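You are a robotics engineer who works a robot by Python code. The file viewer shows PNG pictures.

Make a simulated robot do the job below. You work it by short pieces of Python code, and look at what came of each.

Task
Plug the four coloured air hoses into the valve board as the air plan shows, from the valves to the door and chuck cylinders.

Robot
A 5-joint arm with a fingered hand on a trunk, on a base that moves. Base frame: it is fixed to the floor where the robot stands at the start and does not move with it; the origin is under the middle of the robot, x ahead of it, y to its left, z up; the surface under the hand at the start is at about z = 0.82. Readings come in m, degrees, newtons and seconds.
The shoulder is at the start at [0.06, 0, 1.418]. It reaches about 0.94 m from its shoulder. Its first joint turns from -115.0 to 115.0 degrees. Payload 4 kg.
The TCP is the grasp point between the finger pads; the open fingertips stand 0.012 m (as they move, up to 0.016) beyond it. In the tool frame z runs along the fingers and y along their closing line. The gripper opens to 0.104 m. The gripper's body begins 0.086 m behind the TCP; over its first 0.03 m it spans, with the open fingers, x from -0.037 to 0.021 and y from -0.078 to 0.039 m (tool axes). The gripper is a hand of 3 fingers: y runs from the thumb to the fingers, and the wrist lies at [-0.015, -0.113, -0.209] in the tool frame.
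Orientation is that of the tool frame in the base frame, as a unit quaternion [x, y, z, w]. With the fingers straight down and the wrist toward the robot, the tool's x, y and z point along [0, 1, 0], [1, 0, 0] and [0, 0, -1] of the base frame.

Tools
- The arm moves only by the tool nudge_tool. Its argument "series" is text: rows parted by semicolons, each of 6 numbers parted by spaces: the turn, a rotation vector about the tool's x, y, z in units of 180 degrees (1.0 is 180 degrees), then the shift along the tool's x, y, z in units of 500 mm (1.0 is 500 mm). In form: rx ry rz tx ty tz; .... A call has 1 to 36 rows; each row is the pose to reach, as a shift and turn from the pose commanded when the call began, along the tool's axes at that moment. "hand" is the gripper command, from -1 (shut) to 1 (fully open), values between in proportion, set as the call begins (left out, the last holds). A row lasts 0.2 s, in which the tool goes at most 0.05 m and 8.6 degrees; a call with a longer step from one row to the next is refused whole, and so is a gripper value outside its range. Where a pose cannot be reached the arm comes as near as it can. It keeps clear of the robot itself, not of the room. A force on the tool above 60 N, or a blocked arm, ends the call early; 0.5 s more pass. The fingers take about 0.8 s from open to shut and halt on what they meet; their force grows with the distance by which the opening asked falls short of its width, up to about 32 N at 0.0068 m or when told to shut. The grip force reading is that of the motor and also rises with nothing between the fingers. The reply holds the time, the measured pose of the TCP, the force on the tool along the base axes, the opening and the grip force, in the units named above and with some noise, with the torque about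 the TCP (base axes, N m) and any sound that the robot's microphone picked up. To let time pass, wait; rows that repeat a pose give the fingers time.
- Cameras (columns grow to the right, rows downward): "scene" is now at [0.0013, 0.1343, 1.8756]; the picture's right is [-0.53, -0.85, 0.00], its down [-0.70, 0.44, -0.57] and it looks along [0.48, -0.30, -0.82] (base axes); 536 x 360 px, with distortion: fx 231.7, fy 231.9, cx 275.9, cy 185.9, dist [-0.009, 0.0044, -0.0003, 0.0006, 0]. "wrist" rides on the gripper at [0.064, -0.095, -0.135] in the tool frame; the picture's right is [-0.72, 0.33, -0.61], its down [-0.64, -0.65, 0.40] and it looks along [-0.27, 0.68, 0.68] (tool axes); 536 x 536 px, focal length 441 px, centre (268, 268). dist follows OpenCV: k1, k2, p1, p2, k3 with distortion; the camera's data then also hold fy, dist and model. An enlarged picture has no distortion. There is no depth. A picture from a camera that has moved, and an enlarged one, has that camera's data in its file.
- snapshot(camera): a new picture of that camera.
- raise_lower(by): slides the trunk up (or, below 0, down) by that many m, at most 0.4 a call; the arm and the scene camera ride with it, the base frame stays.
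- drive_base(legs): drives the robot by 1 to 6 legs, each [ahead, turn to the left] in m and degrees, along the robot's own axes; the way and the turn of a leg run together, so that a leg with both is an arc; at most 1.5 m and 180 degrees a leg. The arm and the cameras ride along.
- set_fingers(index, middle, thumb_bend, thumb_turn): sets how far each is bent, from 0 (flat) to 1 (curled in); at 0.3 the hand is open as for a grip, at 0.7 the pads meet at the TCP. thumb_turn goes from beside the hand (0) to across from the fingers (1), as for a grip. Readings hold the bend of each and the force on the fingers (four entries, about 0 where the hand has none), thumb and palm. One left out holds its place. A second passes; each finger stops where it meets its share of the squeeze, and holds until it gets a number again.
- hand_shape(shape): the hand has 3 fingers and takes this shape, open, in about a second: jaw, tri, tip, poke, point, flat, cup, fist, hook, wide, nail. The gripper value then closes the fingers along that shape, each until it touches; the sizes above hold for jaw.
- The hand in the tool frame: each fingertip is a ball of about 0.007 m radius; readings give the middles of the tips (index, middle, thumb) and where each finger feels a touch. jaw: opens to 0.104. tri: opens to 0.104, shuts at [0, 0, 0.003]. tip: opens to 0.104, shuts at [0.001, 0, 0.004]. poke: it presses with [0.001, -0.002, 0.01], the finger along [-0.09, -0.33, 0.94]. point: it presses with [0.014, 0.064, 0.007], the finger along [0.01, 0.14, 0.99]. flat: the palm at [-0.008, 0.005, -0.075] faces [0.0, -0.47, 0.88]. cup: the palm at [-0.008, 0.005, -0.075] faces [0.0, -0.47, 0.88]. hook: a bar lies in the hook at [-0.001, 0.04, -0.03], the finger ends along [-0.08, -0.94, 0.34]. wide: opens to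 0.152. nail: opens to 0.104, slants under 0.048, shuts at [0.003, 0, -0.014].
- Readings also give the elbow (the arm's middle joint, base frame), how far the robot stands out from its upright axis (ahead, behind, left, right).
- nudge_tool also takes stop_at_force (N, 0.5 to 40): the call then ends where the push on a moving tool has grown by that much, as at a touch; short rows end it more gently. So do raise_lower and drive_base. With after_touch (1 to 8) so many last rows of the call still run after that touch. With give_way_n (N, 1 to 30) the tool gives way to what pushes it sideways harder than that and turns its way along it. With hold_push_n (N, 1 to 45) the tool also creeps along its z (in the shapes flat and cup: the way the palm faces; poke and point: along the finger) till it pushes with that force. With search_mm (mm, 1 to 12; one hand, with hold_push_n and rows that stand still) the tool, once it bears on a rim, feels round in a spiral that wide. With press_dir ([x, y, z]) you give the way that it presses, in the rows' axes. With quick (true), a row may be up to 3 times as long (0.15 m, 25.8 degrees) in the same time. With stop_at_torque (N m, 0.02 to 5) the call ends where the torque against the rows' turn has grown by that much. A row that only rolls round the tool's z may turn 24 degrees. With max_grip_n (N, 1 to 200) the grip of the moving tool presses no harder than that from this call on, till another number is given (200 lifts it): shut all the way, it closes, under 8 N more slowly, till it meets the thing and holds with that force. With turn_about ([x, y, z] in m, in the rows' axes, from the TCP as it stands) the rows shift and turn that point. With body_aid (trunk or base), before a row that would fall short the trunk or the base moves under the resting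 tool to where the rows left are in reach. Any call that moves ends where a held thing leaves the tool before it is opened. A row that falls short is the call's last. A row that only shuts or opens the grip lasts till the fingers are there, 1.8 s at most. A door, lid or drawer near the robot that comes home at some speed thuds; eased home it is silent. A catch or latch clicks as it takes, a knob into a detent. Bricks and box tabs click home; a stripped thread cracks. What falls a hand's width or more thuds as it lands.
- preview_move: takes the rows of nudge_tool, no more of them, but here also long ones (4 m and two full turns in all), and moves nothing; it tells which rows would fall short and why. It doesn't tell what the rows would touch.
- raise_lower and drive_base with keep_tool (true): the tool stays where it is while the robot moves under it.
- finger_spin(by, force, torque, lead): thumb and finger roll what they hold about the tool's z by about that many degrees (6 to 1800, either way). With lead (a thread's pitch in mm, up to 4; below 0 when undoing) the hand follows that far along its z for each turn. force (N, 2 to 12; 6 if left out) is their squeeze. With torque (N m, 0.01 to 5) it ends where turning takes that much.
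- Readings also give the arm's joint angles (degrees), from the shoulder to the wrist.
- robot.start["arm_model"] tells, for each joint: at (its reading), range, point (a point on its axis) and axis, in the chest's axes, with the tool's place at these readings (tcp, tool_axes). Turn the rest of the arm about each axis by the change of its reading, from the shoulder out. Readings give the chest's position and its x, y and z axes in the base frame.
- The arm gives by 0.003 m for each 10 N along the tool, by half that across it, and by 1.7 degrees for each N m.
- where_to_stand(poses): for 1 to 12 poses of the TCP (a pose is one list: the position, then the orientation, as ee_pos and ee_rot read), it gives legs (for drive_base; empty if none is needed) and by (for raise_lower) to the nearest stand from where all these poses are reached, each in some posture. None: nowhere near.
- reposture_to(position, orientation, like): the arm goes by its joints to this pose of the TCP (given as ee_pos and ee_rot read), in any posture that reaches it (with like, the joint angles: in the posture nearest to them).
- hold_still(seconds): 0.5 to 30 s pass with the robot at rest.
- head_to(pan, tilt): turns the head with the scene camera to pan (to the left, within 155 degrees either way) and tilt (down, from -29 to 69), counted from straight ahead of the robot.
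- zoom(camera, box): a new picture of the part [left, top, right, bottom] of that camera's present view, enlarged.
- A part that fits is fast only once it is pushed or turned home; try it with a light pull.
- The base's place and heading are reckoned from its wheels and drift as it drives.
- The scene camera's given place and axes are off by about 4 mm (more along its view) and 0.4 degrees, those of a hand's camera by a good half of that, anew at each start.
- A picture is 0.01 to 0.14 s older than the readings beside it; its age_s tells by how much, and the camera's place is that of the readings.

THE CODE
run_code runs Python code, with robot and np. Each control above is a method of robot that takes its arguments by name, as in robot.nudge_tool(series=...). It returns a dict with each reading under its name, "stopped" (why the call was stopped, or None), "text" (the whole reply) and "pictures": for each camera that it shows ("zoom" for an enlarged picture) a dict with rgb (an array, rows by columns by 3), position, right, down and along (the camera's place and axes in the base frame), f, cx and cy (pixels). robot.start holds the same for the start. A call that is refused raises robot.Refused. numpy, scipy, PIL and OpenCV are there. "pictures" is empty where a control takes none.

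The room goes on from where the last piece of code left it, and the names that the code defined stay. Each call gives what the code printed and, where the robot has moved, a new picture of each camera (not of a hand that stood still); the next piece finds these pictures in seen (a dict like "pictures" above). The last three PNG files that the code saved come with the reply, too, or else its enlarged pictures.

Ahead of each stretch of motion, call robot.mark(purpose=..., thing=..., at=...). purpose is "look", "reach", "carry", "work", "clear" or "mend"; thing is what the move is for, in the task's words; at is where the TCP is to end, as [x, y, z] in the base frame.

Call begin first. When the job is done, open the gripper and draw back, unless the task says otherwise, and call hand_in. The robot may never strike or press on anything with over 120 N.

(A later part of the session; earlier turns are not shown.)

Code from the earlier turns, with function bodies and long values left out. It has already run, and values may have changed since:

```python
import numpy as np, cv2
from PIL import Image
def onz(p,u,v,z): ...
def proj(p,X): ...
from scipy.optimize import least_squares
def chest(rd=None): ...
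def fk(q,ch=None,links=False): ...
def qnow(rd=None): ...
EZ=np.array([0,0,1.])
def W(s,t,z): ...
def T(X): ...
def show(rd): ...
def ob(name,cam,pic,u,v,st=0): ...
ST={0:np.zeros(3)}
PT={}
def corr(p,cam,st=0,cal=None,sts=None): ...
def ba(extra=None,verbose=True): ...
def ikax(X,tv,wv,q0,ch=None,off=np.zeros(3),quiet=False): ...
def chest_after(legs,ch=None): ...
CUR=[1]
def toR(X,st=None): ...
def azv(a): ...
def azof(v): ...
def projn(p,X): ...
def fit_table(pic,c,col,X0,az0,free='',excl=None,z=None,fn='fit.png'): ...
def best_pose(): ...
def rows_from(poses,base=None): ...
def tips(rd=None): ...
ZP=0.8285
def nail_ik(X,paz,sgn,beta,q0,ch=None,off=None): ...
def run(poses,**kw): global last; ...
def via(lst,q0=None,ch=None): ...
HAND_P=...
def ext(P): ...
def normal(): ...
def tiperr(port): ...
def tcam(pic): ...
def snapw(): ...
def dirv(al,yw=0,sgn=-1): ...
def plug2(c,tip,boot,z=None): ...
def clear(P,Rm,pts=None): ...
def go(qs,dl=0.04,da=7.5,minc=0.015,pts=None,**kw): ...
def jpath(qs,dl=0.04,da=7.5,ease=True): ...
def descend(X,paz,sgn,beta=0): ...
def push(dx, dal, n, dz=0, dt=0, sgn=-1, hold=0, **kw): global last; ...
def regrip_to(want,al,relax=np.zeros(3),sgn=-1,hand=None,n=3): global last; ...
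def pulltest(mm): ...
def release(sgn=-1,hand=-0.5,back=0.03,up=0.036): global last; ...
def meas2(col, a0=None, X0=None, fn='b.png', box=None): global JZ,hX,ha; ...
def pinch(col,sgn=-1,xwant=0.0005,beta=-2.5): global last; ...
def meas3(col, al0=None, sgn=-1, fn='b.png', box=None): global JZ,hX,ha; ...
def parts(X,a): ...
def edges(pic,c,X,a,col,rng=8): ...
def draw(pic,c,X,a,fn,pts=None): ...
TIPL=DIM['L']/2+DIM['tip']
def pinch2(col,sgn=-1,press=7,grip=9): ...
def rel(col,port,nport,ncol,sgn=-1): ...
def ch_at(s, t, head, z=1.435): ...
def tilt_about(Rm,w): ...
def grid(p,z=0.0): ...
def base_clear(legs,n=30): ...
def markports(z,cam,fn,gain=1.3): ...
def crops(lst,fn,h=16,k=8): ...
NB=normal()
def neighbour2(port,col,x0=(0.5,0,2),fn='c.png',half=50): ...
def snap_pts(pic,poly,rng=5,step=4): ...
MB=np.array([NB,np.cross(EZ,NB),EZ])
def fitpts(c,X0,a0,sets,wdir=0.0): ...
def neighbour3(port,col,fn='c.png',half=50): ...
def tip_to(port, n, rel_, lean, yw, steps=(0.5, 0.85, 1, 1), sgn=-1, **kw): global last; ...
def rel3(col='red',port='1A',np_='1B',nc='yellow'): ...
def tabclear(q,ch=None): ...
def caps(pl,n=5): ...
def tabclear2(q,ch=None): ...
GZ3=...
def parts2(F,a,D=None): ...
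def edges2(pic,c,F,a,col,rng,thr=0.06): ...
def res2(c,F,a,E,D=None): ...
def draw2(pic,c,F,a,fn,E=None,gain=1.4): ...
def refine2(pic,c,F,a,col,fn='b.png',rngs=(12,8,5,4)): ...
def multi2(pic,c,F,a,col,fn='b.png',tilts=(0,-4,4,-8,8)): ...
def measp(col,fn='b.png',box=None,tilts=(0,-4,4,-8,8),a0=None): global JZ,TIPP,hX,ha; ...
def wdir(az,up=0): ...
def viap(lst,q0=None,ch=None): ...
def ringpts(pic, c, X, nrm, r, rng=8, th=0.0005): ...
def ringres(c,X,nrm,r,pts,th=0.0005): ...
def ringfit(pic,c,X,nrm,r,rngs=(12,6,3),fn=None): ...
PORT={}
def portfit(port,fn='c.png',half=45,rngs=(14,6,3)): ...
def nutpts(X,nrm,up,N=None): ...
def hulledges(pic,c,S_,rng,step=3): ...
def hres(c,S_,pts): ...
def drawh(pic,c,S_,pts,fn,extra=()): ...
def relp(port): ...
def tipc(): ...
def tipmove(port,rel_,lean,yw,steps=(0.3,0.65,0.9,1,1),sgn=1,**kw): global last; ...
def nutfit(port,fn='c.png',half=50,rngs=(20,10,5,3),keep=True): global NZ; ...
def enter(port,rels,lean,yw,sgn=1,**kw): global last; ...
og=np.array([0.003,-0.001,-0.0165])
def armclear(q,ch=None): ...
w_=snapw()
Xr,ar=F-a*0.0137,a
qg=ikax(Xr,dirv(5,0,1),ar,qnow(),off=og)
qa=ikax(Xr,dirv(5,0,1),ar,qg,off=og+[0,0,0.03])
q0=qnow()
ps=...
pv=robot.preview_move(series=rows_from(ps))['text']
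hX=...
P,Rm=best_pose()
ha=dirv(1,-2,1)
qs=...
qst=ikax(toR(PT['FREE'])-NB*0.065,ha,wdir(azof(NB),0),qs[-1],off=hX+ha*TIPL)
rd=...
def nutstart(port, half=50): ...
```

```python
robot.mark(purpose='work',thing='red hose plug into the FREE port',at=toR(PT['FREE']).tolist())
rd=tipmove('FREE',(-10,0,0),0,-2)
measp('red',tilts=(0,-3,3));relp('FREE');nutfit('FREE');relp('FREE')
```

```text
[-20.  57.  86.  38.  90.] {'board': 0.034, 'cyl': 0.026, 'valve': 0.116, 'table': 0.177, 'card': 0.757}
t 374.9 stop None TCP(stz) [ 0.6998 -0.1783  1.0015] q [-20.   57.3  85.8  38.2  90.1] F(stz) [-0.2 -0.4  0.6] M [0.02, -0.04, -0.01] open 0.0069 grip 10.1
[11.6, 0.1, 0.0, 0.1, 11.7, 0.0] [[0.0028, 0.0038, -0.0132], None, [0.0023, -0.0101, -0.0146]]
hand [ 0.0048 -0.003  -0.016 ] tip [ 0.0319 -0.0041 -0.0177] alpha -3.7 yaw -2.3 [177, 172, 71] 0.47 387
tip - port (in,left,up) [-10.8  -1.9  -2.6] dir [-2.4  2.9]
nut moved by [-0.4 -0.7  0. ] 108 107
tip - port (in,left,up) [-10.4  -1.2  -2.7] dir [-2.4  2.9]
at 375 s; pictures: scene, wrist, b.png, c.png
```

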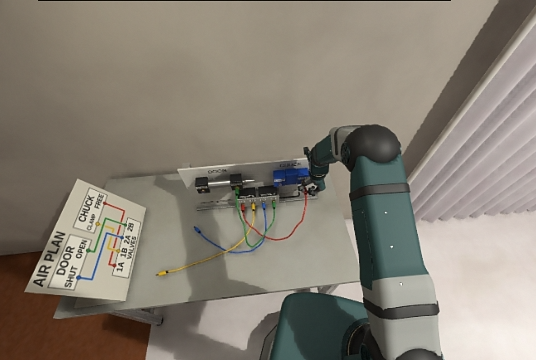

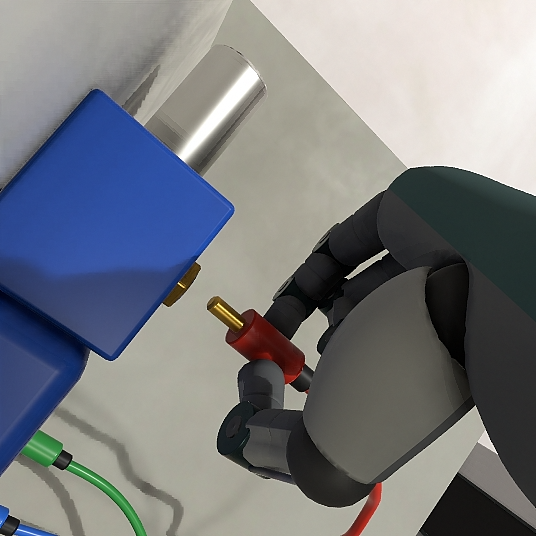

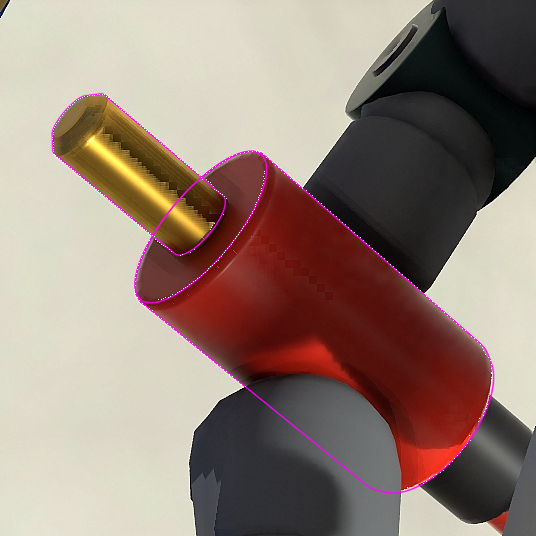

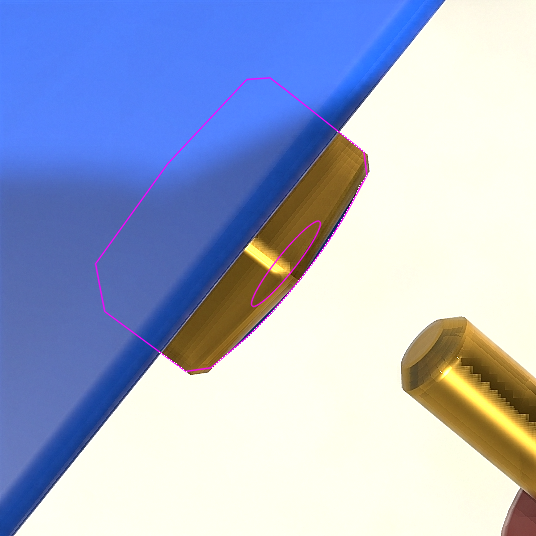

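```python
rd=enter('FREE',[(-6,0,0),(-3,0,0),(-0.5,0,0),(2,0,0),(4,0,0),(5.5,0,0)],-1.5,-2,stop_at_force=2.5)
measp('red',tilts=(0,-3,3));relp('FREE')
```

```text
{'board': 0.033, 'cyl': 0.01, 'valve': 0.113, 'table': 0.177, 'card': 0.76}
t 376.5 stop None TCP(stz) [ 0.7147 -0.1777  1.0043] q [-20.1  59.4  80.6  42.3  88.5] F(stz) [-1.4  0.6 -1. ] M [0.02, -0.03, -0.03] open 0.0069 grip 9.7
[11.8, 0.1, 0.0, 0.1, 11.5, 0.1] [[0.0033, 0.0036, -0.0133], None, [0.0012, -0.0119, -0.0141]]
hand [ 0.0045 -0.0031 -0.0161] tip [ 0.0315 -0.0042 -0.019 ] alpha -6.0 yaw -2.3 [161, 85, 70] 0.45 285
tip - port (in,left,up) [ 4.4  0.  -0.1] dir [-2.   3.9]
at 376 s; pictures: scene, wrist, b.png
```

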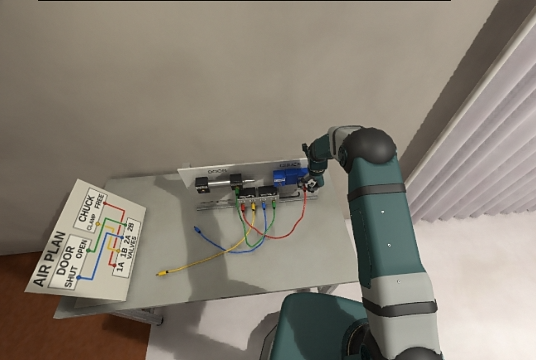

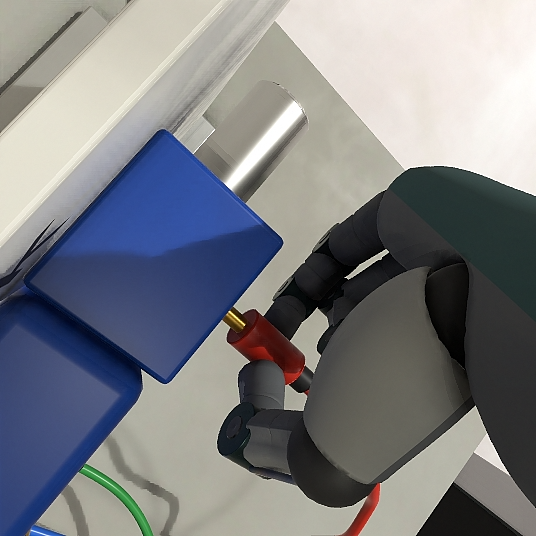

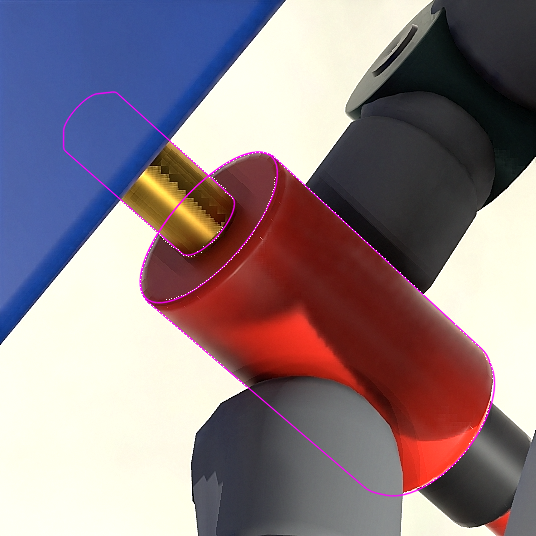

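```python
rd=push(16,10,10,dz=1.5,dt=-0.8,sgn=1,hand=-1,max_grip_n=22,stop_at_force=18)
z_=robot.zoom(camera='wrist',box=[195,275,315,395])['pictures']['zoom']
```

```text
hand lean -1.7 -1.6
t 379.0 stop None TCP(stz) [ 0.7264 -0.1766  1.0046] q [-20.3  57.1  86.4  31.3  94.8] F(stz) [-18.   -1.5  -1. ] M [0.02, -0.14, -0.18] open 0.0053 grip 21.9
[24.3, 0.0, 0.0, 0.0, 23.9, 0.1] [[0.0033, 0.0051, -0.0128], None, [-0.0009, -0.0107, -0.014]] []
at 379 s; pictures: scene, wrist, 975_zoom.png
```

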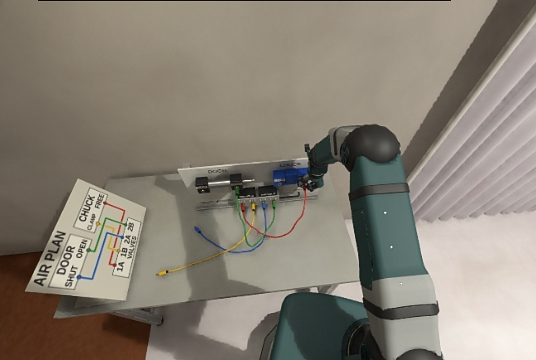

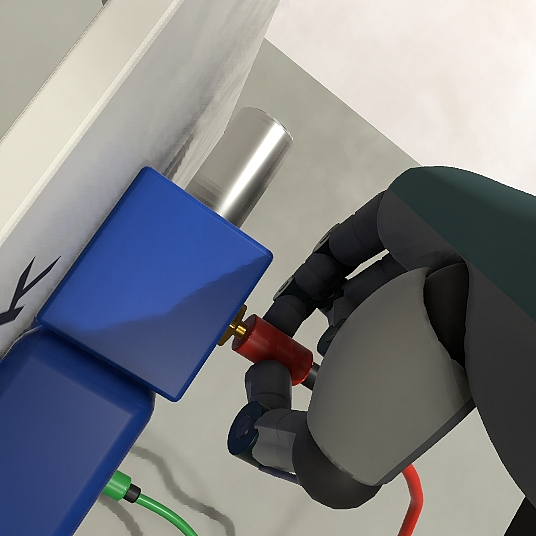

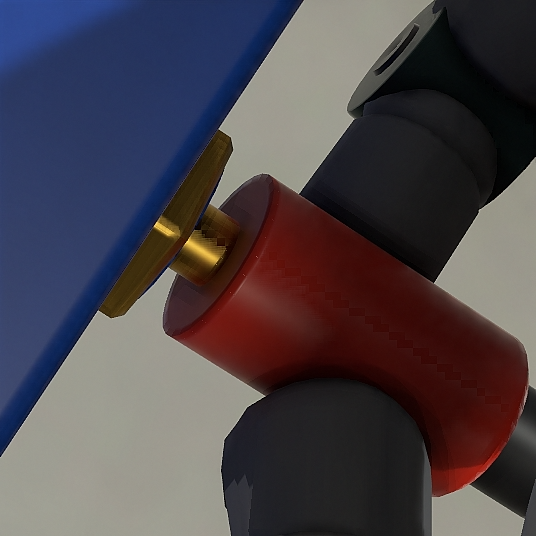

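```python
hX=np.array([0.002,-0.002,-0.016]);measp('red',tilts=(0,-3,3,-6,6),a0=dirv(5,-4,1));nutfit('FREE',keep=False);relp('FREE')
```

```text
hand [ 0.0018 -0.0021 -0.0161] tip [ 0.0288 -0.0041 -0.0136] alpha 5.2 yaw -4.2 [155, 37, 70] 0.36 251
nut moved by [-0.3 -0.3  0.2] 91 80
tip - port (in,left,up) [ 9.6 -0.3  1.9] dir [0.1 3.7]
at 379 s; pictures: b.png, c.png
```

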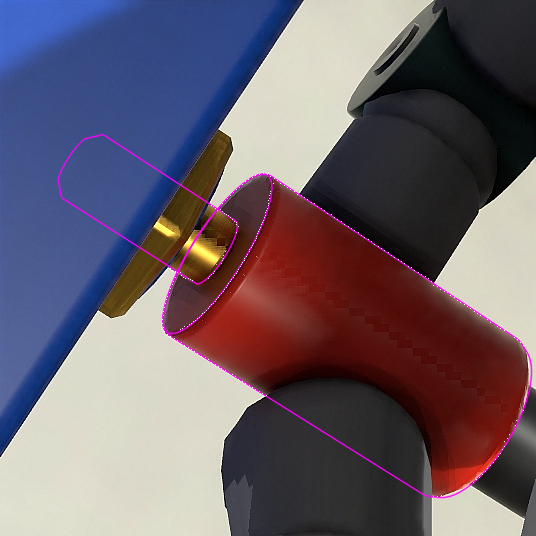

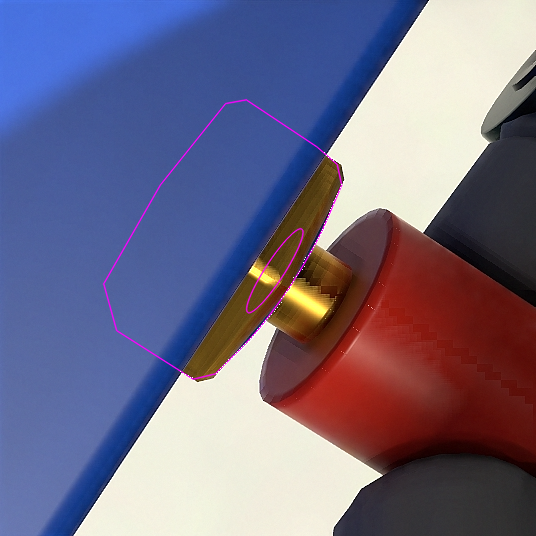

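```python
rd=push(6,1,5,dz=0.5,sgn=1,hand=-1,max_grip_n=28,stop_at_force=10)
z_=robot.zoom(camera='wrist',box=[195,275,315,395])['pictures']['zoom']
```

```text
hand lean 8.1 -1.9
t 380.3 stop None TCP(stz) [ 0.7292 -0.1759  1.0043] q [-20.3  57.3  86.   30.7  95.4] F(stz) [-20.6   3.7   0.3] M [0.0, -0.15, -0.19] open 0.0051 grip 28.2
[28.1, 0.1, 0.0, 0.0, 31.1, 0.0] [[0.0031, 0.005, -0.0128], None, [0.0004, -0.0092, -0.015]] ['heard: snap']
at 380 s; pictures: scene, wrist, 984_zoom.png
```

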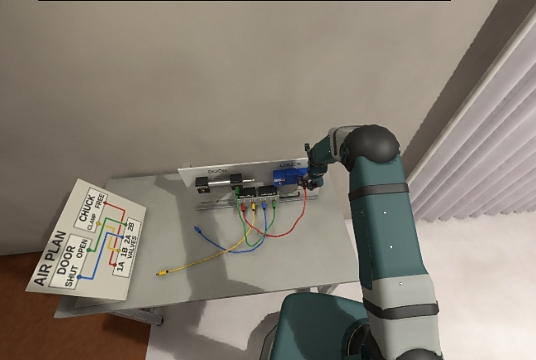

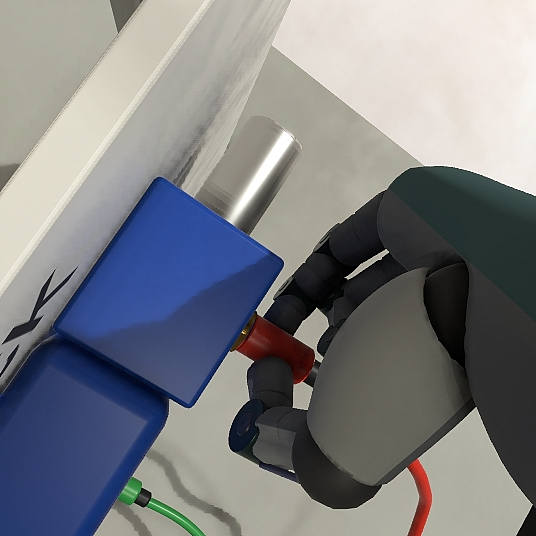

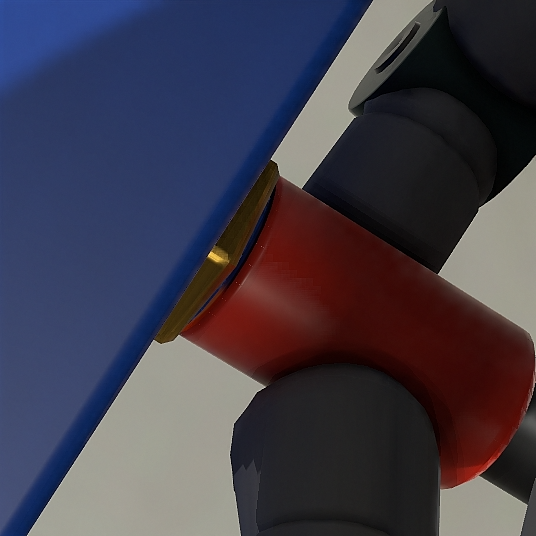

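```python
rd=pulltest(15)
z_=robot.zoom(camera='wrist',box=[195,275,315,395])['pictures']['zoom']
```

```text
t 381.6 stop None TCP(stz) [ 0.7273 -0.1761  1.0084] q [-20.4  56.1  88.2  29.3  95.4] F(stz) [ 5.   0.8 -3.4] M [-0.01, 0.07, 0.1] open 0.0047 grip 27.8
[29.2, 0.0, 0.0, 0.0, 28.5, 0.0] ['mean force: [4.66, 0.3, -1.75]']
at 382 s; pictures: scene, wrist, 988_zoom.png
```

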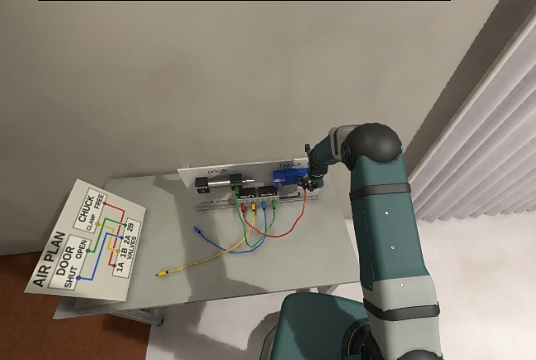

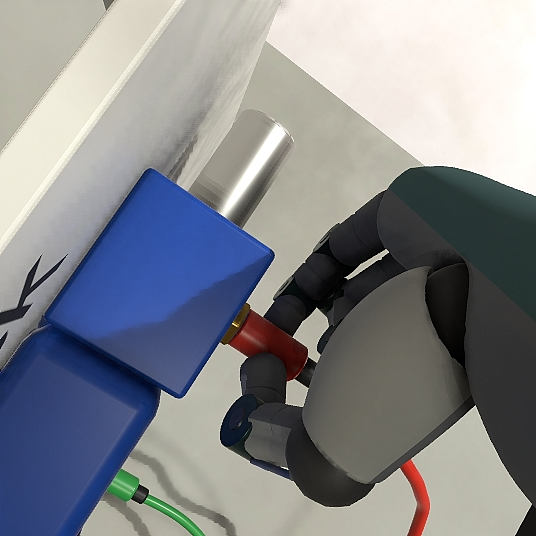

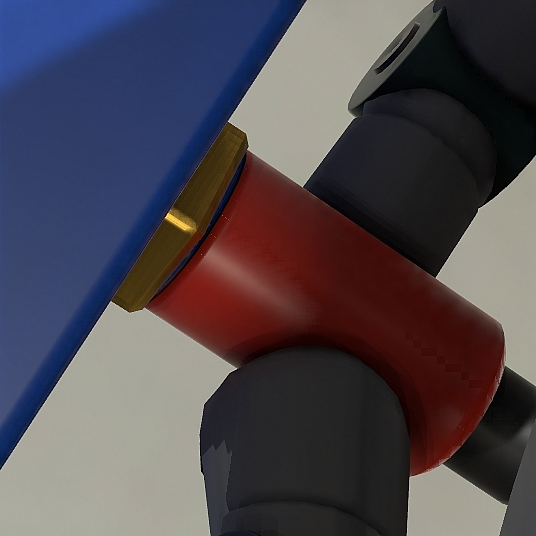

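```python
hX,ha=np.array([0.003,-0.002,-0.016]),dirv(6,-3,1)
robot.mark(purpose='clear',thing='red hose plug in FREE',at=W(0.69,-0.19,1.05).tolist())
rd=release(sgn=1)
YZ=robot.zoom(camera='scene',box=[140,252,200,292])['pictures']['zoom'];BZ=robot.zoom(camera='scene',box=[170,212,230,252])['pictures']['zoom']
AZ=robot.zoom(camera='scene',box=[145,175,325,295])['pictures']['zoom']
Image.fromarray(YZ['rgb']).save('a.png');Image.fromarray(BZ['rgb']).save('b.png');Image.fromarray(AZ['rgb']).resize((1072,714),Image.BICUBIC).save('c.png')
```

```text
t 384.4 stop None TCP(stz) [ 0.6891 -0.1992  1.0426] q [-17.8  47.3  98.9  27.2  93.1] F(stz) [ 0.3 -0.2 -0.5] M [-0.01, 0.02, -0.01] open 0.0266 grip 0.1
at 384 s; pictures: scene, wrist, a.png, b.png, c.png
```

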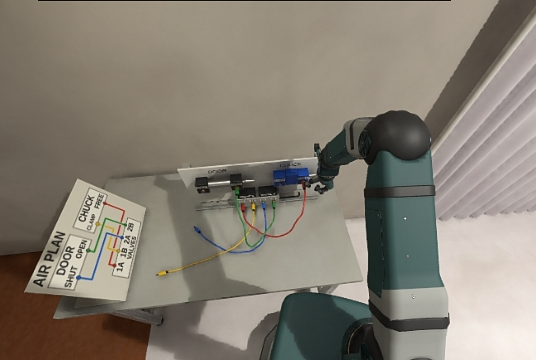

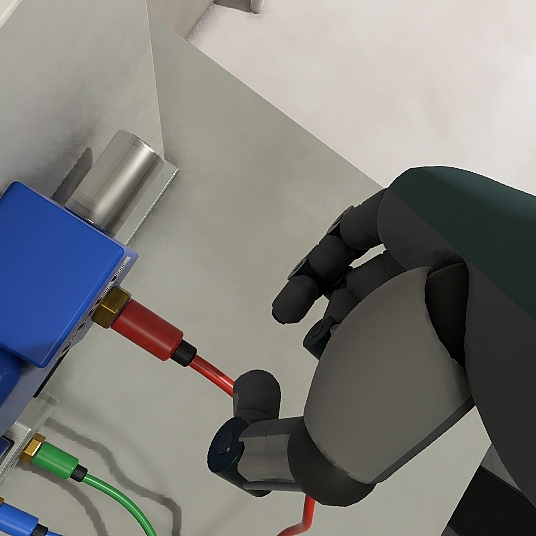

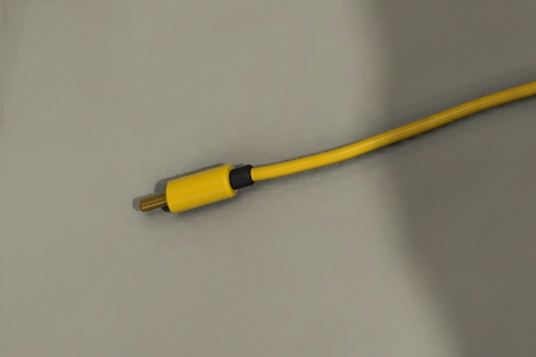

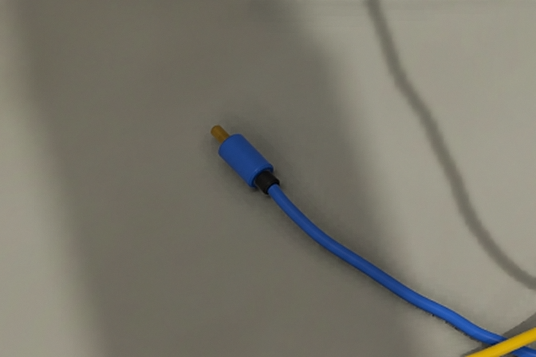

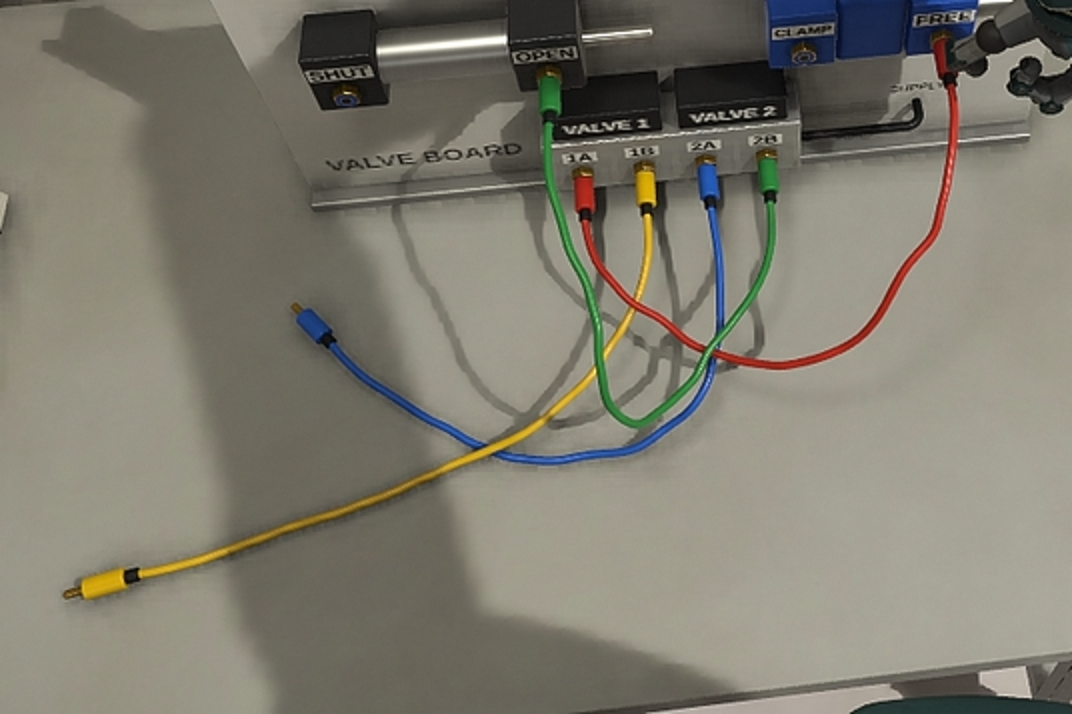

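```python
Xy,azy=fit_table(YZ,corr(YZ,'s'),'yellow',onz(corr(YZ,'s'),203,188,ZP),103,excl=lambda x,y:(x<165)|(x>240),fn='a.png')
Xb,azb=fit_table(BZ,corr(BZ,'s'),'blue',onz(corr(BZ,'s'),245,160,ZP),42,excl=lambda x,y:(x+y>447),fn='b.png')
Xy2,azy2=plug2(corr(YZ,'s'),(140,205),(252,174));Xb2,azb2=plug2(corr(BZ,'s'),(215,129),(274,189))
o_=np.array([0.002,-0.0014,-0.015])
for z in (1.343,):
 for s_,t_ in [(0.2,0.34),(0.2,0.40),(0.24,0.34),(0.24,0.40),(0.27,0.37),(0.27,0.42)]:
    ch=ch_at(s_,t_,20,z)
    q,al=nail_ik(Xy,azy,1,-2.5,np.array([0,90,130,-70,0.]),ch,off=o_)
    a=dirv(-3,0,1);tg=toR(PT['CLAMP'])+NB*0.004;q2=ikax(tg,a,NB,np.array([60,70,50,50,60.]),ch,off=o_+a*TIPL,quiet=True);P,Rm=fk(q2,ch)
    q3,al3=nail_ik(Xb,azb,1,-2.5,np.array([30,80,100,-30,40.]),ch,off=o_)
    q4=ikax(toR(PT['SHUT'])+NB*0.004,a,NB,np.array([30,70,50,50,60.]),ch,off=o_+a*TIPL,quiet=True)
    print((s_,t_),'yellow',q.round(0),round(al),'card',clear(*fk(q,ch),HAND_P)['card'],'| CLAMP',q2.round(0),round(tilt_about(Rm,0)),np.linalg.norm(P+Rm@(o_+a*TIPL)-tg).round(3),'| blue',q3.round(0),round(al3),'| SHUT',q4.round(0))
```

```text
yellow [0.4914 0.4294 0.8285] az 100.4 r,L 0.0075 0.0276 inl 0.99
blue [0.6707 0.3033 0.8285] az 41.1 r,L 0.0075 0.0276 inl 0.98
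[0.4918 0.4298 0.8285] 99.8 len 0.0495
[0.6706 0.303  0.8285] 41.4 len 0.05
(0.2, 0.34) yellow [  6.  85. 128. -72.   4.] 3 card 0.114 | CLAMP [62. 90. 16. 77. 46.] -39 0.0 | blue [ 28.  89. 105. -70.  54.] 42 | SHUT [35. 54. 91. 37. 73.]
(0.2, 0.4) yellow [ 17.  85. 129. -74.  -9.] -6 card 0.095 | CLAMP [65. 92. 12. 72. 43.] -34 0.012 | blue [ 35.  85. 105. -59.  44.] 32 | SHUT [41. 56. 86. 40. 67.]
(0.24, 0.34) yellow [  5.  89. 131. -79.   6.] 4 card 0.117 | CLAMP [64. 75. 45. 62. 44.] -39 0.0 | blue [ 29.  90. 110. -75.  53.] 41 | SHUT [ 36.  50. 100.  32.  72.]
(0.24, 0.4) yellow [ 16.  89. 132. -81.  -8.] -5 card 0.096 | CLAMP [68. 92. 12. 77. 40.] -38 0.004 | blue [ 37.  85. 111. -64.  42.] 30 | SHUT [43. 52. 96. 35. 65.]
(0.27, 0.37) yellow [  9.  93. 133. -86.   0.] 0 card 0.109 | CLAMP [68. 76. 44. 63. 40.] -40 0.0 | blue [ 34.  88. 115. -73.  46.] 34 | SHUT [ 40.  48. 105.  30.  67.]
(0.27, 0.42) yellow [ 20.  93. 134. -88. -13.] -9 card 0.089 | CLAMP [71. 92. 12. 77. 37.] -38 0.003 | blue [ 40.  84. 114. -65.  37.] 26 | SHUT [ 46.  50. 100.  32.  62.]
at 384 s; pictures: a.png, b.png
```

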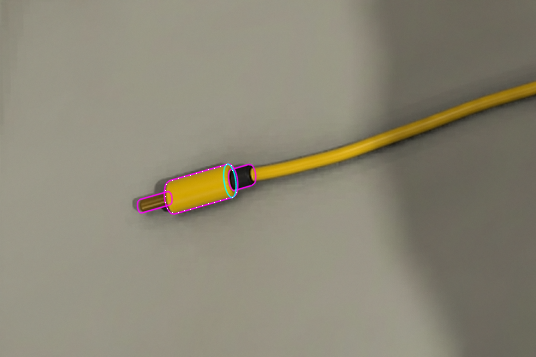

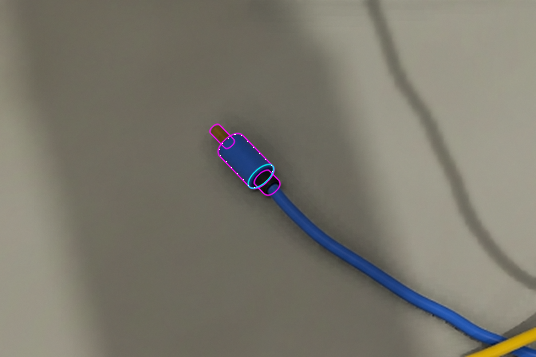

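```python
cw=corr(GZ3,'w');cw.update(f=w_['f'],cx=w_['cx'],cy=w_['cy']);print('leg foot',T(onz(cw,131,265,0.01)))
def want(x):
    c=chest_after([(-0.08,x[0]),(x[1],x[2])]);sh=T(c[0]+c[1][:,0]*0.06);return [sh[0]-0.245,sh[1]-0.352,(azof(c[1][:,0])-40)/100]
x=least_squares(want,[120,0.55,-58]).x;legs=[(-0.08,x[0]),(x[1],x[2])];print(legs)
chB=chest_after(legs);qpre,al=nail_ik(Xy+0.11*EZ,azy,1,-2.5,np.array([25,75,135,-75,5.]),chB,off=o_);print(qpre.round(0),al,T(fk(qpre)[0]))
ch=chest()
for d_,a_ in legs:
    for k in np.linspace(0,1,6)[1:]:
        c=chest_after([(d_*k,a_*k)],ch);print(T(c[0])[:2].round(2),round(np.linalg.norm(T(c[0])[:2]-[0.43,-0.32]),3),T(fk(qpre,c)[0]).round(2),min(clear(*fk(qpre,c),HAND_P).values()))
    ch=chest_after([(d_,a_)],ch)
qs=via([(0.58,-0.25,1.06,85,75)])+[qpre];path=jpath(qs,0.045,8.2);print(len(path),robot.preview_move(series=rows_from([fk(q) for q in path]))['text'][:200])
```

```text
leg foot [ 0.4528 -0.3411  0.01  ]
[(-0.08, np.float64(128.0863157394217)), (np.float64(0.5905044871617231), np.float64(-66.61833259802064))]
IK miss 0.00341035209245805 [ 26.5721  72.2773 146.     -77.966    3.8859]
[ 27.  72. 146. -78.   4.] 2.484979670277691 [ 0.3342 -0.3873  0.9094]
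[ 0.07 -0.17] 0.388 [ 0.39 -0.26  0.91] 0.094
[ 0.06 -0.18] 0.4 [ 0.37 -0.12  0.91] 0.095
[ 0.04 -0.19] 0.408 [0.3  0.   0.91] 0.105
[ 0.04 -0.21] 0.409 [0.19 0.08 0.91] 0.175
[ 0.04 -0.22] 0.404 [0.05 0.1  0.91] 0.306
[ 0.02 -0.1 ] 0.464 [0.11 0.21 0.91] 0.249
[0.03 0.01] 0.524 [0.18 0.3  0.91] 0.18
[0.06 0.13] 0.58 [0.28 0.37 0.91] 0.119
[0.12 0.23] 0.63 [0.39 0.41 0.91] 0.094
[0.2  0.31] 0.674 [0.5  0.43 0.91] 0.094
13 every row is in reach
fingertips at the last pose, as now bent (base frame): [[0.276, -0.454, 0.924], [0.253, -0.436, 0.956], [0.255, -0.417, 0.923]]
at 384 s; pictures: scene, wrist
```

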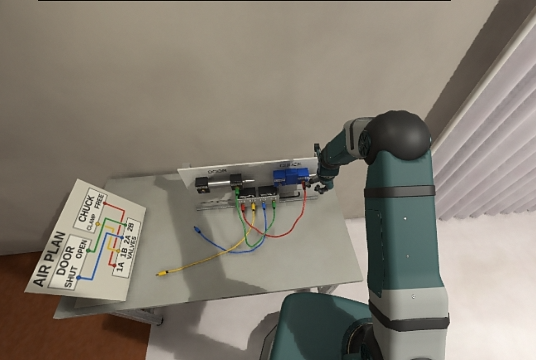

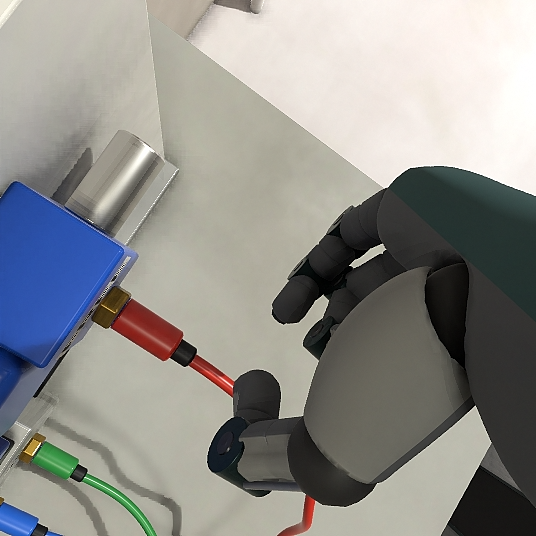

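```python
qpre,al=nail_ik(Xy+0.085*EZ,azy,1,-2.5,np.array([25,75,135,-75,5.]),chB,off=o_);print(qpre.round(0))
robot.mark(purpose='reach',thing='free plug of the yellow hose',at=(Xy+0.085*EZ).tolist())
rd=go(via([(0.58,-0.25,1.06,85,75)])+[qpre],dl=0.045,da=8.2,hand=-0.48)
if rd and not rd['stopped']:
    rd=robot.drive_base(legs=[[float(a),float(b)] for a,b in legs]);last=rd;show(rd);print(rd['robot x, y, heading'],T(chest()[0]))
    rd=robot.head_to(pan=-62,tilt=56);last=rd
```

```text
[ 27.  75. 145. -80.   4.]
13 rows; clearance [0.074, 0.116, 0.157, 0.183, 0.186, 0.164, 0.144, 0.126, 0.112, 0.101, 0.092, 0.088, 0.088]
t 387.5 stop None TCP(stz) [ 0.3255 -0.3816  0.8991] q [ 27.   75.9 145.  -80.7   3.1] F(stz) [-0.5  0.1 -1. ] M [0.01, -0.04, 0.01] open 0.0264 grip 0.0
t 396.7 stop None TCP(stz) [0.4553 0.4482 0.8987] q [ 27.2  75.7 145.1 -80.4   3.3] F(stz) [ 0.1  0.3 -0.7] M [0.02, 0.0, -0.01] open 0.0264 grip 0.0
[0.2129, 0.2908, 34.0] [0.1671 0.3186 1.3466]
at 399 s; pictures: scene, wrist
```

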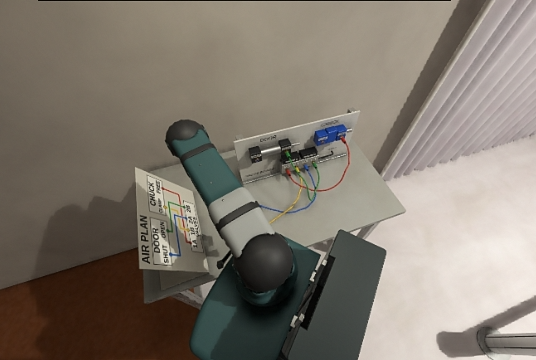

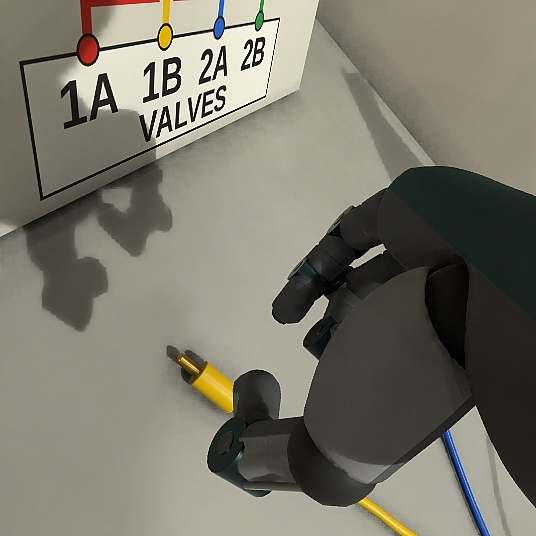

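```python
ST[3]=ST[2].copy();CUR[0]=3
Q4=robot.zoom(camera='scene',box=[230,135,290,175])['pictures']['zoom'];Q5=robot.zoom(camera='scene',box=[295,120,355,160])['pictures']['zoom']
markports(Q4,'s','a.png');markports(Q5,'s','b.png')
YZ2=robot.zoom(camera='wrist',box=[160,335,250,425])['pictures']['zoom'];Image.fromarray(YZ2['rgb']).save('c.png')
```

```text
(357, 536, 3) {'1A': (np.float64(526.0), np.float64(304.2)), 'SHUT': (np.float64(259.0), np.float64(212.1)), 'OPEN': (np.float64(522.9), np.float64(144.5))}
(357, 536, 3) {'CLAMP': (np.float64(262.7), np.float64(195.3)), 'FREE': (np.float64(432.9), np.float64(151.1))}
at 399 s; pictures: a.png, b.png, c.png
```

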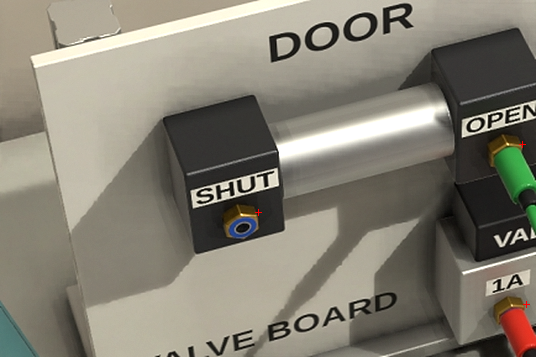

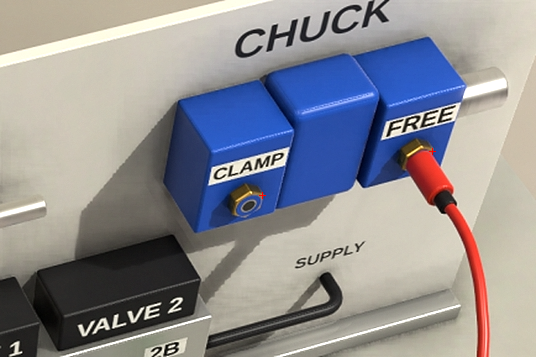

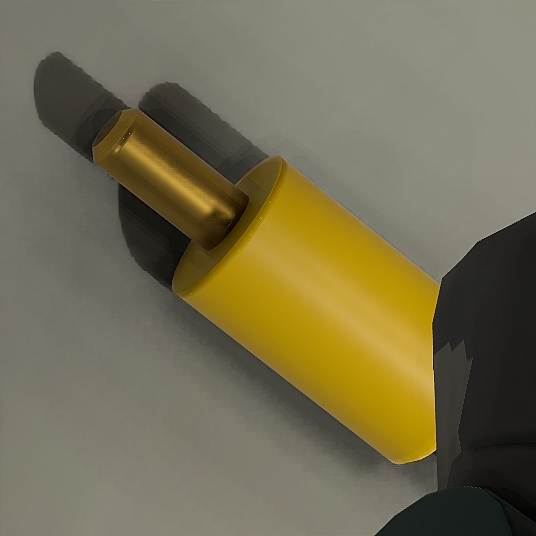

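```python
crops([(Q4,243.5,228),(Q5,250,205.5)],'a.png',h=20)
ob('SHUT','s',Q4,243.7,228.2,3);ob('CLAMP','s',Q5,250.2,205.7,3);ba(ext,verbose=False)
NB=normal();MB=np.array([NB,np.cross(EZ,NB),EZ]);print(azof(NB),{k:T(toR(PT[k])).round(4) for k in ['SHUT','CLAMP']})
c=corr(YZ2,'w');tp,F0=onz(c,108,130,ZP),onz(c,228,224,ZP);a0=(tp-F0)/np.linalg.norm(tp-F0);print(np.linalg.norm(tp-F0),azof(a0))
F,a,E,e,n=multi2(YZ2,c,F0,a0,'yellow','b.png',(0,-3,3));print(T(F),azof(a),np.degrees(np.arcsin(a[2])),e,n)
d=F-c['position'];F=c['position']+d*(ZP-c['position'][2])/d[2];azy=azof(a);Xy=F-azv(azy)*0.0137;print(T(Xy),azy)
print(nail_ik(Xy,azy,1,-2.5,qnow(),off=o_))
for al in (-5,0,5):
    a=dirv(al,0,1);tg=toR(PT['CLAMP'])+NB*0.004;q2=ikax(tg,a,NB,np.array([80,70,50,50,60.]),off=o_+a*TIPL);print(al,q2.round(0),clear(*fk(q2),HAND_P))
```

```text
FREE w 2 [-9.2  1.5]
cost 42.55387937679909 n 215 w [ 0.0003 -0.0011  0.0016  0.0035 -0.0056 -0.0057] s [-0.0027  0.0006  0.0055  0.0068  0.0013 -0.    ] {1: array([-0.0016, -0.0057,  0.0052]), 2: array([-0.0022,  0.0016,  0.0064]), 3: array([ 0.0027, -0.0029, -0.0019])}
0.8746207017943067 {'SHUT': array([0.7347, 0.2461, 1.0198]), 'CLAMP': array([ 0.7396, -0.0735,  1.0202])}
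0.013968638956697638 101.72257266665576
[0.4804 0.4498 0.8273] 101.6121128106848 0.6616595162810636 0.5642187322886798 321
[0.4824 0.4366 0.8285] 101.6121128106848
(array([ 31.1139,  87.2842, 129.0169, -75.8014,   0.7817]), np.float64(0.501812906011826))
IK miss 0.00010818428075021474 [86.6452 92.3934 12.3058 79.8946 42.8371]
-5 [87. 92. 12. 80. 43.] {'board': 0.033, 'cyl': 0.008, 'valve': 0.062, 'table': 0.176, 'card': 0.656}
0 [87. 79. 38. 63. 46.] {'board': 0.038, 'cyl': 0.012, 'valve': 0.062, 'table': 0.179, 'card': 0.655}
5 [87. 73. 52. 50. 49.] {'board': 0.044, 'cyl': 0.017, 'valve': 0.063, 'table': 0.181, 'card': 0.651}
at 399 s; pictures: a.png, b.png
```

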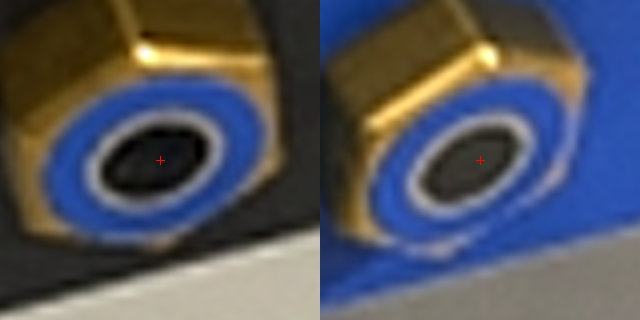

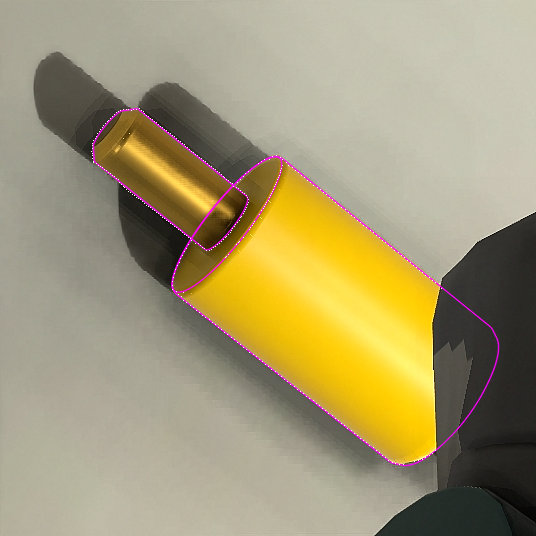

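```python
robot.mark(purpose='reach',thing='free plug of the yellow hose',at=Xy.tolist())
def descend2(X,paz,sgn,beta=-2.5,off=np.array([0.003,-0.0014,-0.015])):
    qg,al=nail_ik(X-0.003*EZ,paz,sgn,beta,qnow(),off=off);Pg_,Rg_=fk(qg);qm,_=nail_ik(X+0.035*EZ,paz,sgn,beta,qnow(),off=off);ql,_=nail_ik(X+0.008*EZ,paz,sgn,beta,qnow(),off=off)
    path=jpath([qnow(),qm,ql],0.03,7);ps=[fk(q) for q in path];pv=robot.preview_move(series=rows_from(ps+[(Pg_,Rg_)]))['text']
    if 'every row' not in pv: print(pv);return
    rd=run(ps);P=best_pose()[0]
    rd=run([(P+(Pg_-P)*k,Rg_) for k in [0.33,0.66,1.0]],stop_at_force=2.5)
    print(al,tips(),rd['finger forces'],rd.get('touch'));return al
al=descend2(Xy,azy,1)
P,Rm=best_pose();hX=Rm.T@(Xy-P);ha=Rm.T@azv(azy);print(hX,ha);measp('yellow',tilts=(0,-3,3))
```

```text
t 399.8 stop None TCP(stz) [0.4846 0.4341 0.8222] q [ 31.3  86.3 130.3 -76.2   0.8] F(stz) [ 0.2 -0.2 -0.6] M [-0.01, 0.0, 0.0] open 0.0264 grip 0.0
t 401.1 stop stopped in row 3: the force on the tool changed by as much as was asked; the commanded pose now lies on the row's line, as far along as the tool got TCP(stz) [0.4835 0.4339 0.8145] q [ 31.4  87.4 129.1 -75.8   0.1] F(stz) [ 0.2 -0.7  1.3] M [-0.02, 0.0, 0.0] open 0.0269 grip 0.0
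0.3571875037145977 [[0.5031 0.44   0.8297]
 [0.4796 0.4244 0.862 ]
 [0.4632 0.4315 0.8301]] [0.1, 0.0, 0.0, 0.0, 1.3, 0.0] [None, None, [-0.0008, -0.0233, -0.0063]]
[ 0.0033 -0.0004 -0.0136] [1.     0.0033 0.0003]
hand [ 0.0046 -0.0026 -0.017 ] tip [ 0.0317 -0.0036 -0.0186] alpha -3.4 yaw -2.0 [204, 196, 48] 0.49 402
at 401 s; pictures: scene, wrist, b.png
```

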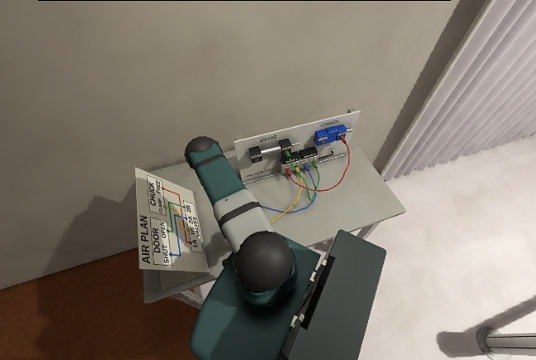

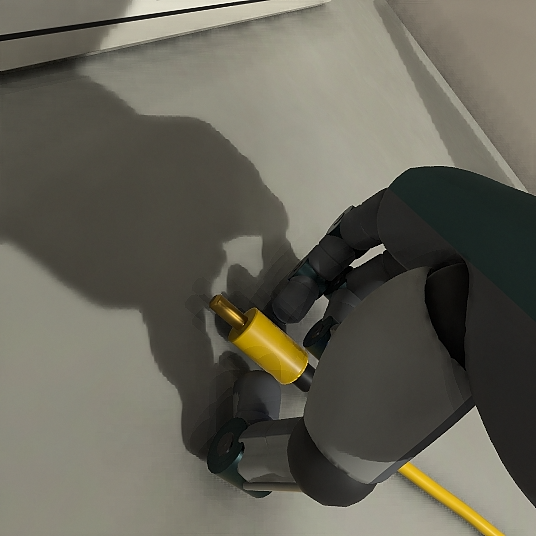

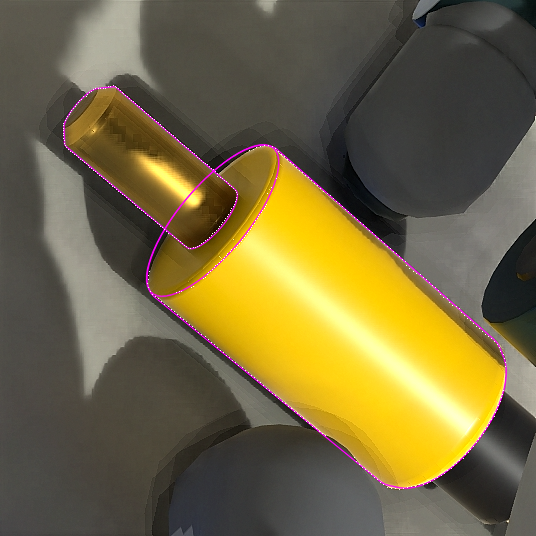

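```python
hX,ha=np.array([0.004,-0.0014,-0.015]),dirv(0,0,1)
rd=pinch2('yellow',sgn=1,grip=10)
measp('yellow',tilts=(0,-3,3))
```

```text
t 401.8 stop None TCP(stz) [0.4834 0.4341 0.8142] q [ 31.3  87.4 129.  -75.6   0.1] F(stz) [-0.2 -0.7  6.1] M [0.03, 0.16, 0.01] open 0.0269 grip 0.1
[0.0, 0.0, 0.0, 0.0, 6.5, 0.0]
t 403.7 stop None TCP(stz) [0.4833 0.4342 0.8115] q [ 31.3  87.6 128.9 -76.    0.3] F(stz) [0.5 0.1 8.6] M [0.03, 0.03, -0.01] open 0.0094 grip 10.0
[14.7, 0.0, 0.0, 0.1, 13.6, 0.0] [[0.0024, 0.0109, -0.0135], [-0.0083, -0.0031, -0.0553], [0.0028, -0.0129, -0.0167]] [[0.004, 0.0084, -0.0116], None, [0.0023, -0.0104, -0.0138]]
t 404.7 stop None TCP(stz) [0.4839 0.4357 0.8316] q [ 31.3  84.5 132.3 -76.1   0.2] F(stz) [-0.4 -0.5  0. ] M [0.02, 0.01, -0.01] open 0.0086 grip 10.2
[8.7, 0.0, 0.0, 0.0, 8.7, 0.0] [[0.0034, 0.0112, -0.013], [-0.007, -0.0023, -0.0575], [0.0018, -0.0141, -0.0149]] [[0.003, 0.0055, -0.014], None, [0.0022, -0.0082, -0.016]]
hand [ 0.0034 -0.0005 -0.0158] tip [ 0.0306 -0.0006 -0.016 ] alpha -0.3 yaw -0.1 [162, 168, 70] 0.49 339
at 405 s; pictures: scene, wrist, b.png
```

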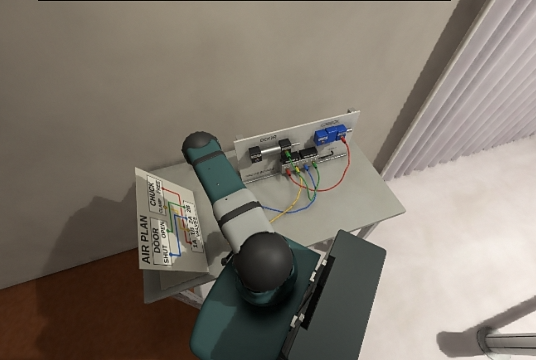

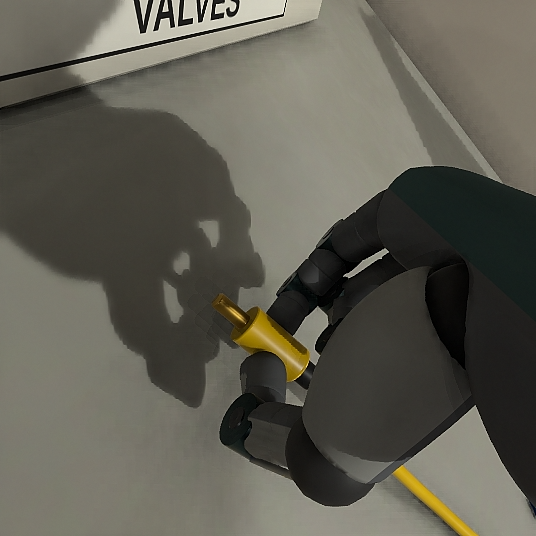

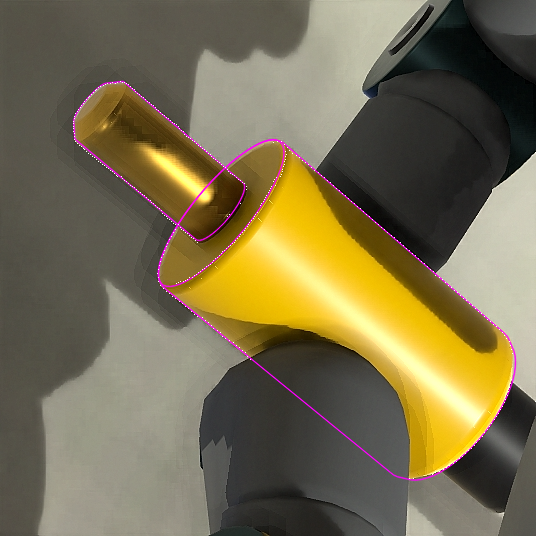

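```python
def viap(lst,q0=None,ch=None):
    global MISS
    q=qnow() if q0 is None else q0;out=[q];MISS=0
    for s,t,z,az,up in lst:
        q=ikax(W(s,t,z),ha,wdir(az,up),q,ch,off=hX);out.append(q);P,Rm=fk(q,ch);MISS=max(MISS,np.linalg.norm(P+Rm@hX-W(s,t,z)),np.linalg.norm(Rm@ha-wdir(az,up))/10)
    return out
qs=viap([(0.495,0.41,0.895,92,3),(0.545,0.30,1.0,55,4),(0.56,0.14,1.08,18,4),(0.595,-0.02,1.06,3,4)])
qst=ikax(toR(PT['CLAMP'])-NB*0.065,ha,wdir(azof(NB),0),qs[-1],off=hX+ha*TIPL);qs.append(qst);print(np.round(qs),MISS)
if MISS<0.003:
    robot.mark(purpose='carry',thing='yellow hose plug to the CLAMP port',at=toR(PT['CLAMP']).tolist())
    rd=go(qs,dl=0.04,minc=0.01)
    if rd:
        print(rd['finger forces'],rd['touch']);measp('yellow',tilts=(0,-4,4))
        PORT['CLAMP']=toR(PT['CLAMP']).copy();nutstart('CLAMP');nutfit('CLAMP',rngs=(14,8,4,3));print((MB@(PORT['CLAMP']-toR(PT['CLAMP']))*1000).round(1));relp('CLAMP')
```

```text
[[ 31.  84. 132. -76.   0.]
 [ 37.  72. 139. -65.   5.]
 [ 58.  42. 134.  -7.  21.]
 [ 80.  33. 122.  18.  36.]
 [ 91.  49.  94.  32.  39.]
 [ 91.  68.  62.  51.  41.]] 5.8016892822842e-10
21 rows; clearance [0.035, 0.062, 0.081, 0.097, 0.113, 0.13, 0.136, 0.133, 0.136, 0.141, 0.146, 0.152, 0.158, 0.163, 0.171, 0.163, 0.149, 0.128, 0.105, 0.085, 0.074]
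t 409.6 stop None TCP(stz) [ 0.6454 -0.068   1.0054] q [91.2 68.8 60.3 51.6 41.1] F(stz) [-0.2  0.6 -0.7] M [0.01, 0.03, -0.01] open 0.0084 grip 9.3
[9.8, 0.0, 0.1, 0.0, 10.2, 0.0] [[0.0042, 0.0053, -0.0149], None, [0.0026, -0.0082, -0.0148]]
hand [ 0.0033  0.0009 -0.014 ] tip [ 0.0304 -0.0008 -0.016 ] alpha -4.2 yaw -3.4 [57, 67, 20] 0.8 96
nut moved by [-0.3 -0.1  0.3] 302 289
[-0.2 -0.4  0.4]
tip - port (in,left,up) [-62.1  -0.3  -2.7] dir [0.4 4.9]
at 413 s; pictures: scene, wrist, b.png, c.png
```

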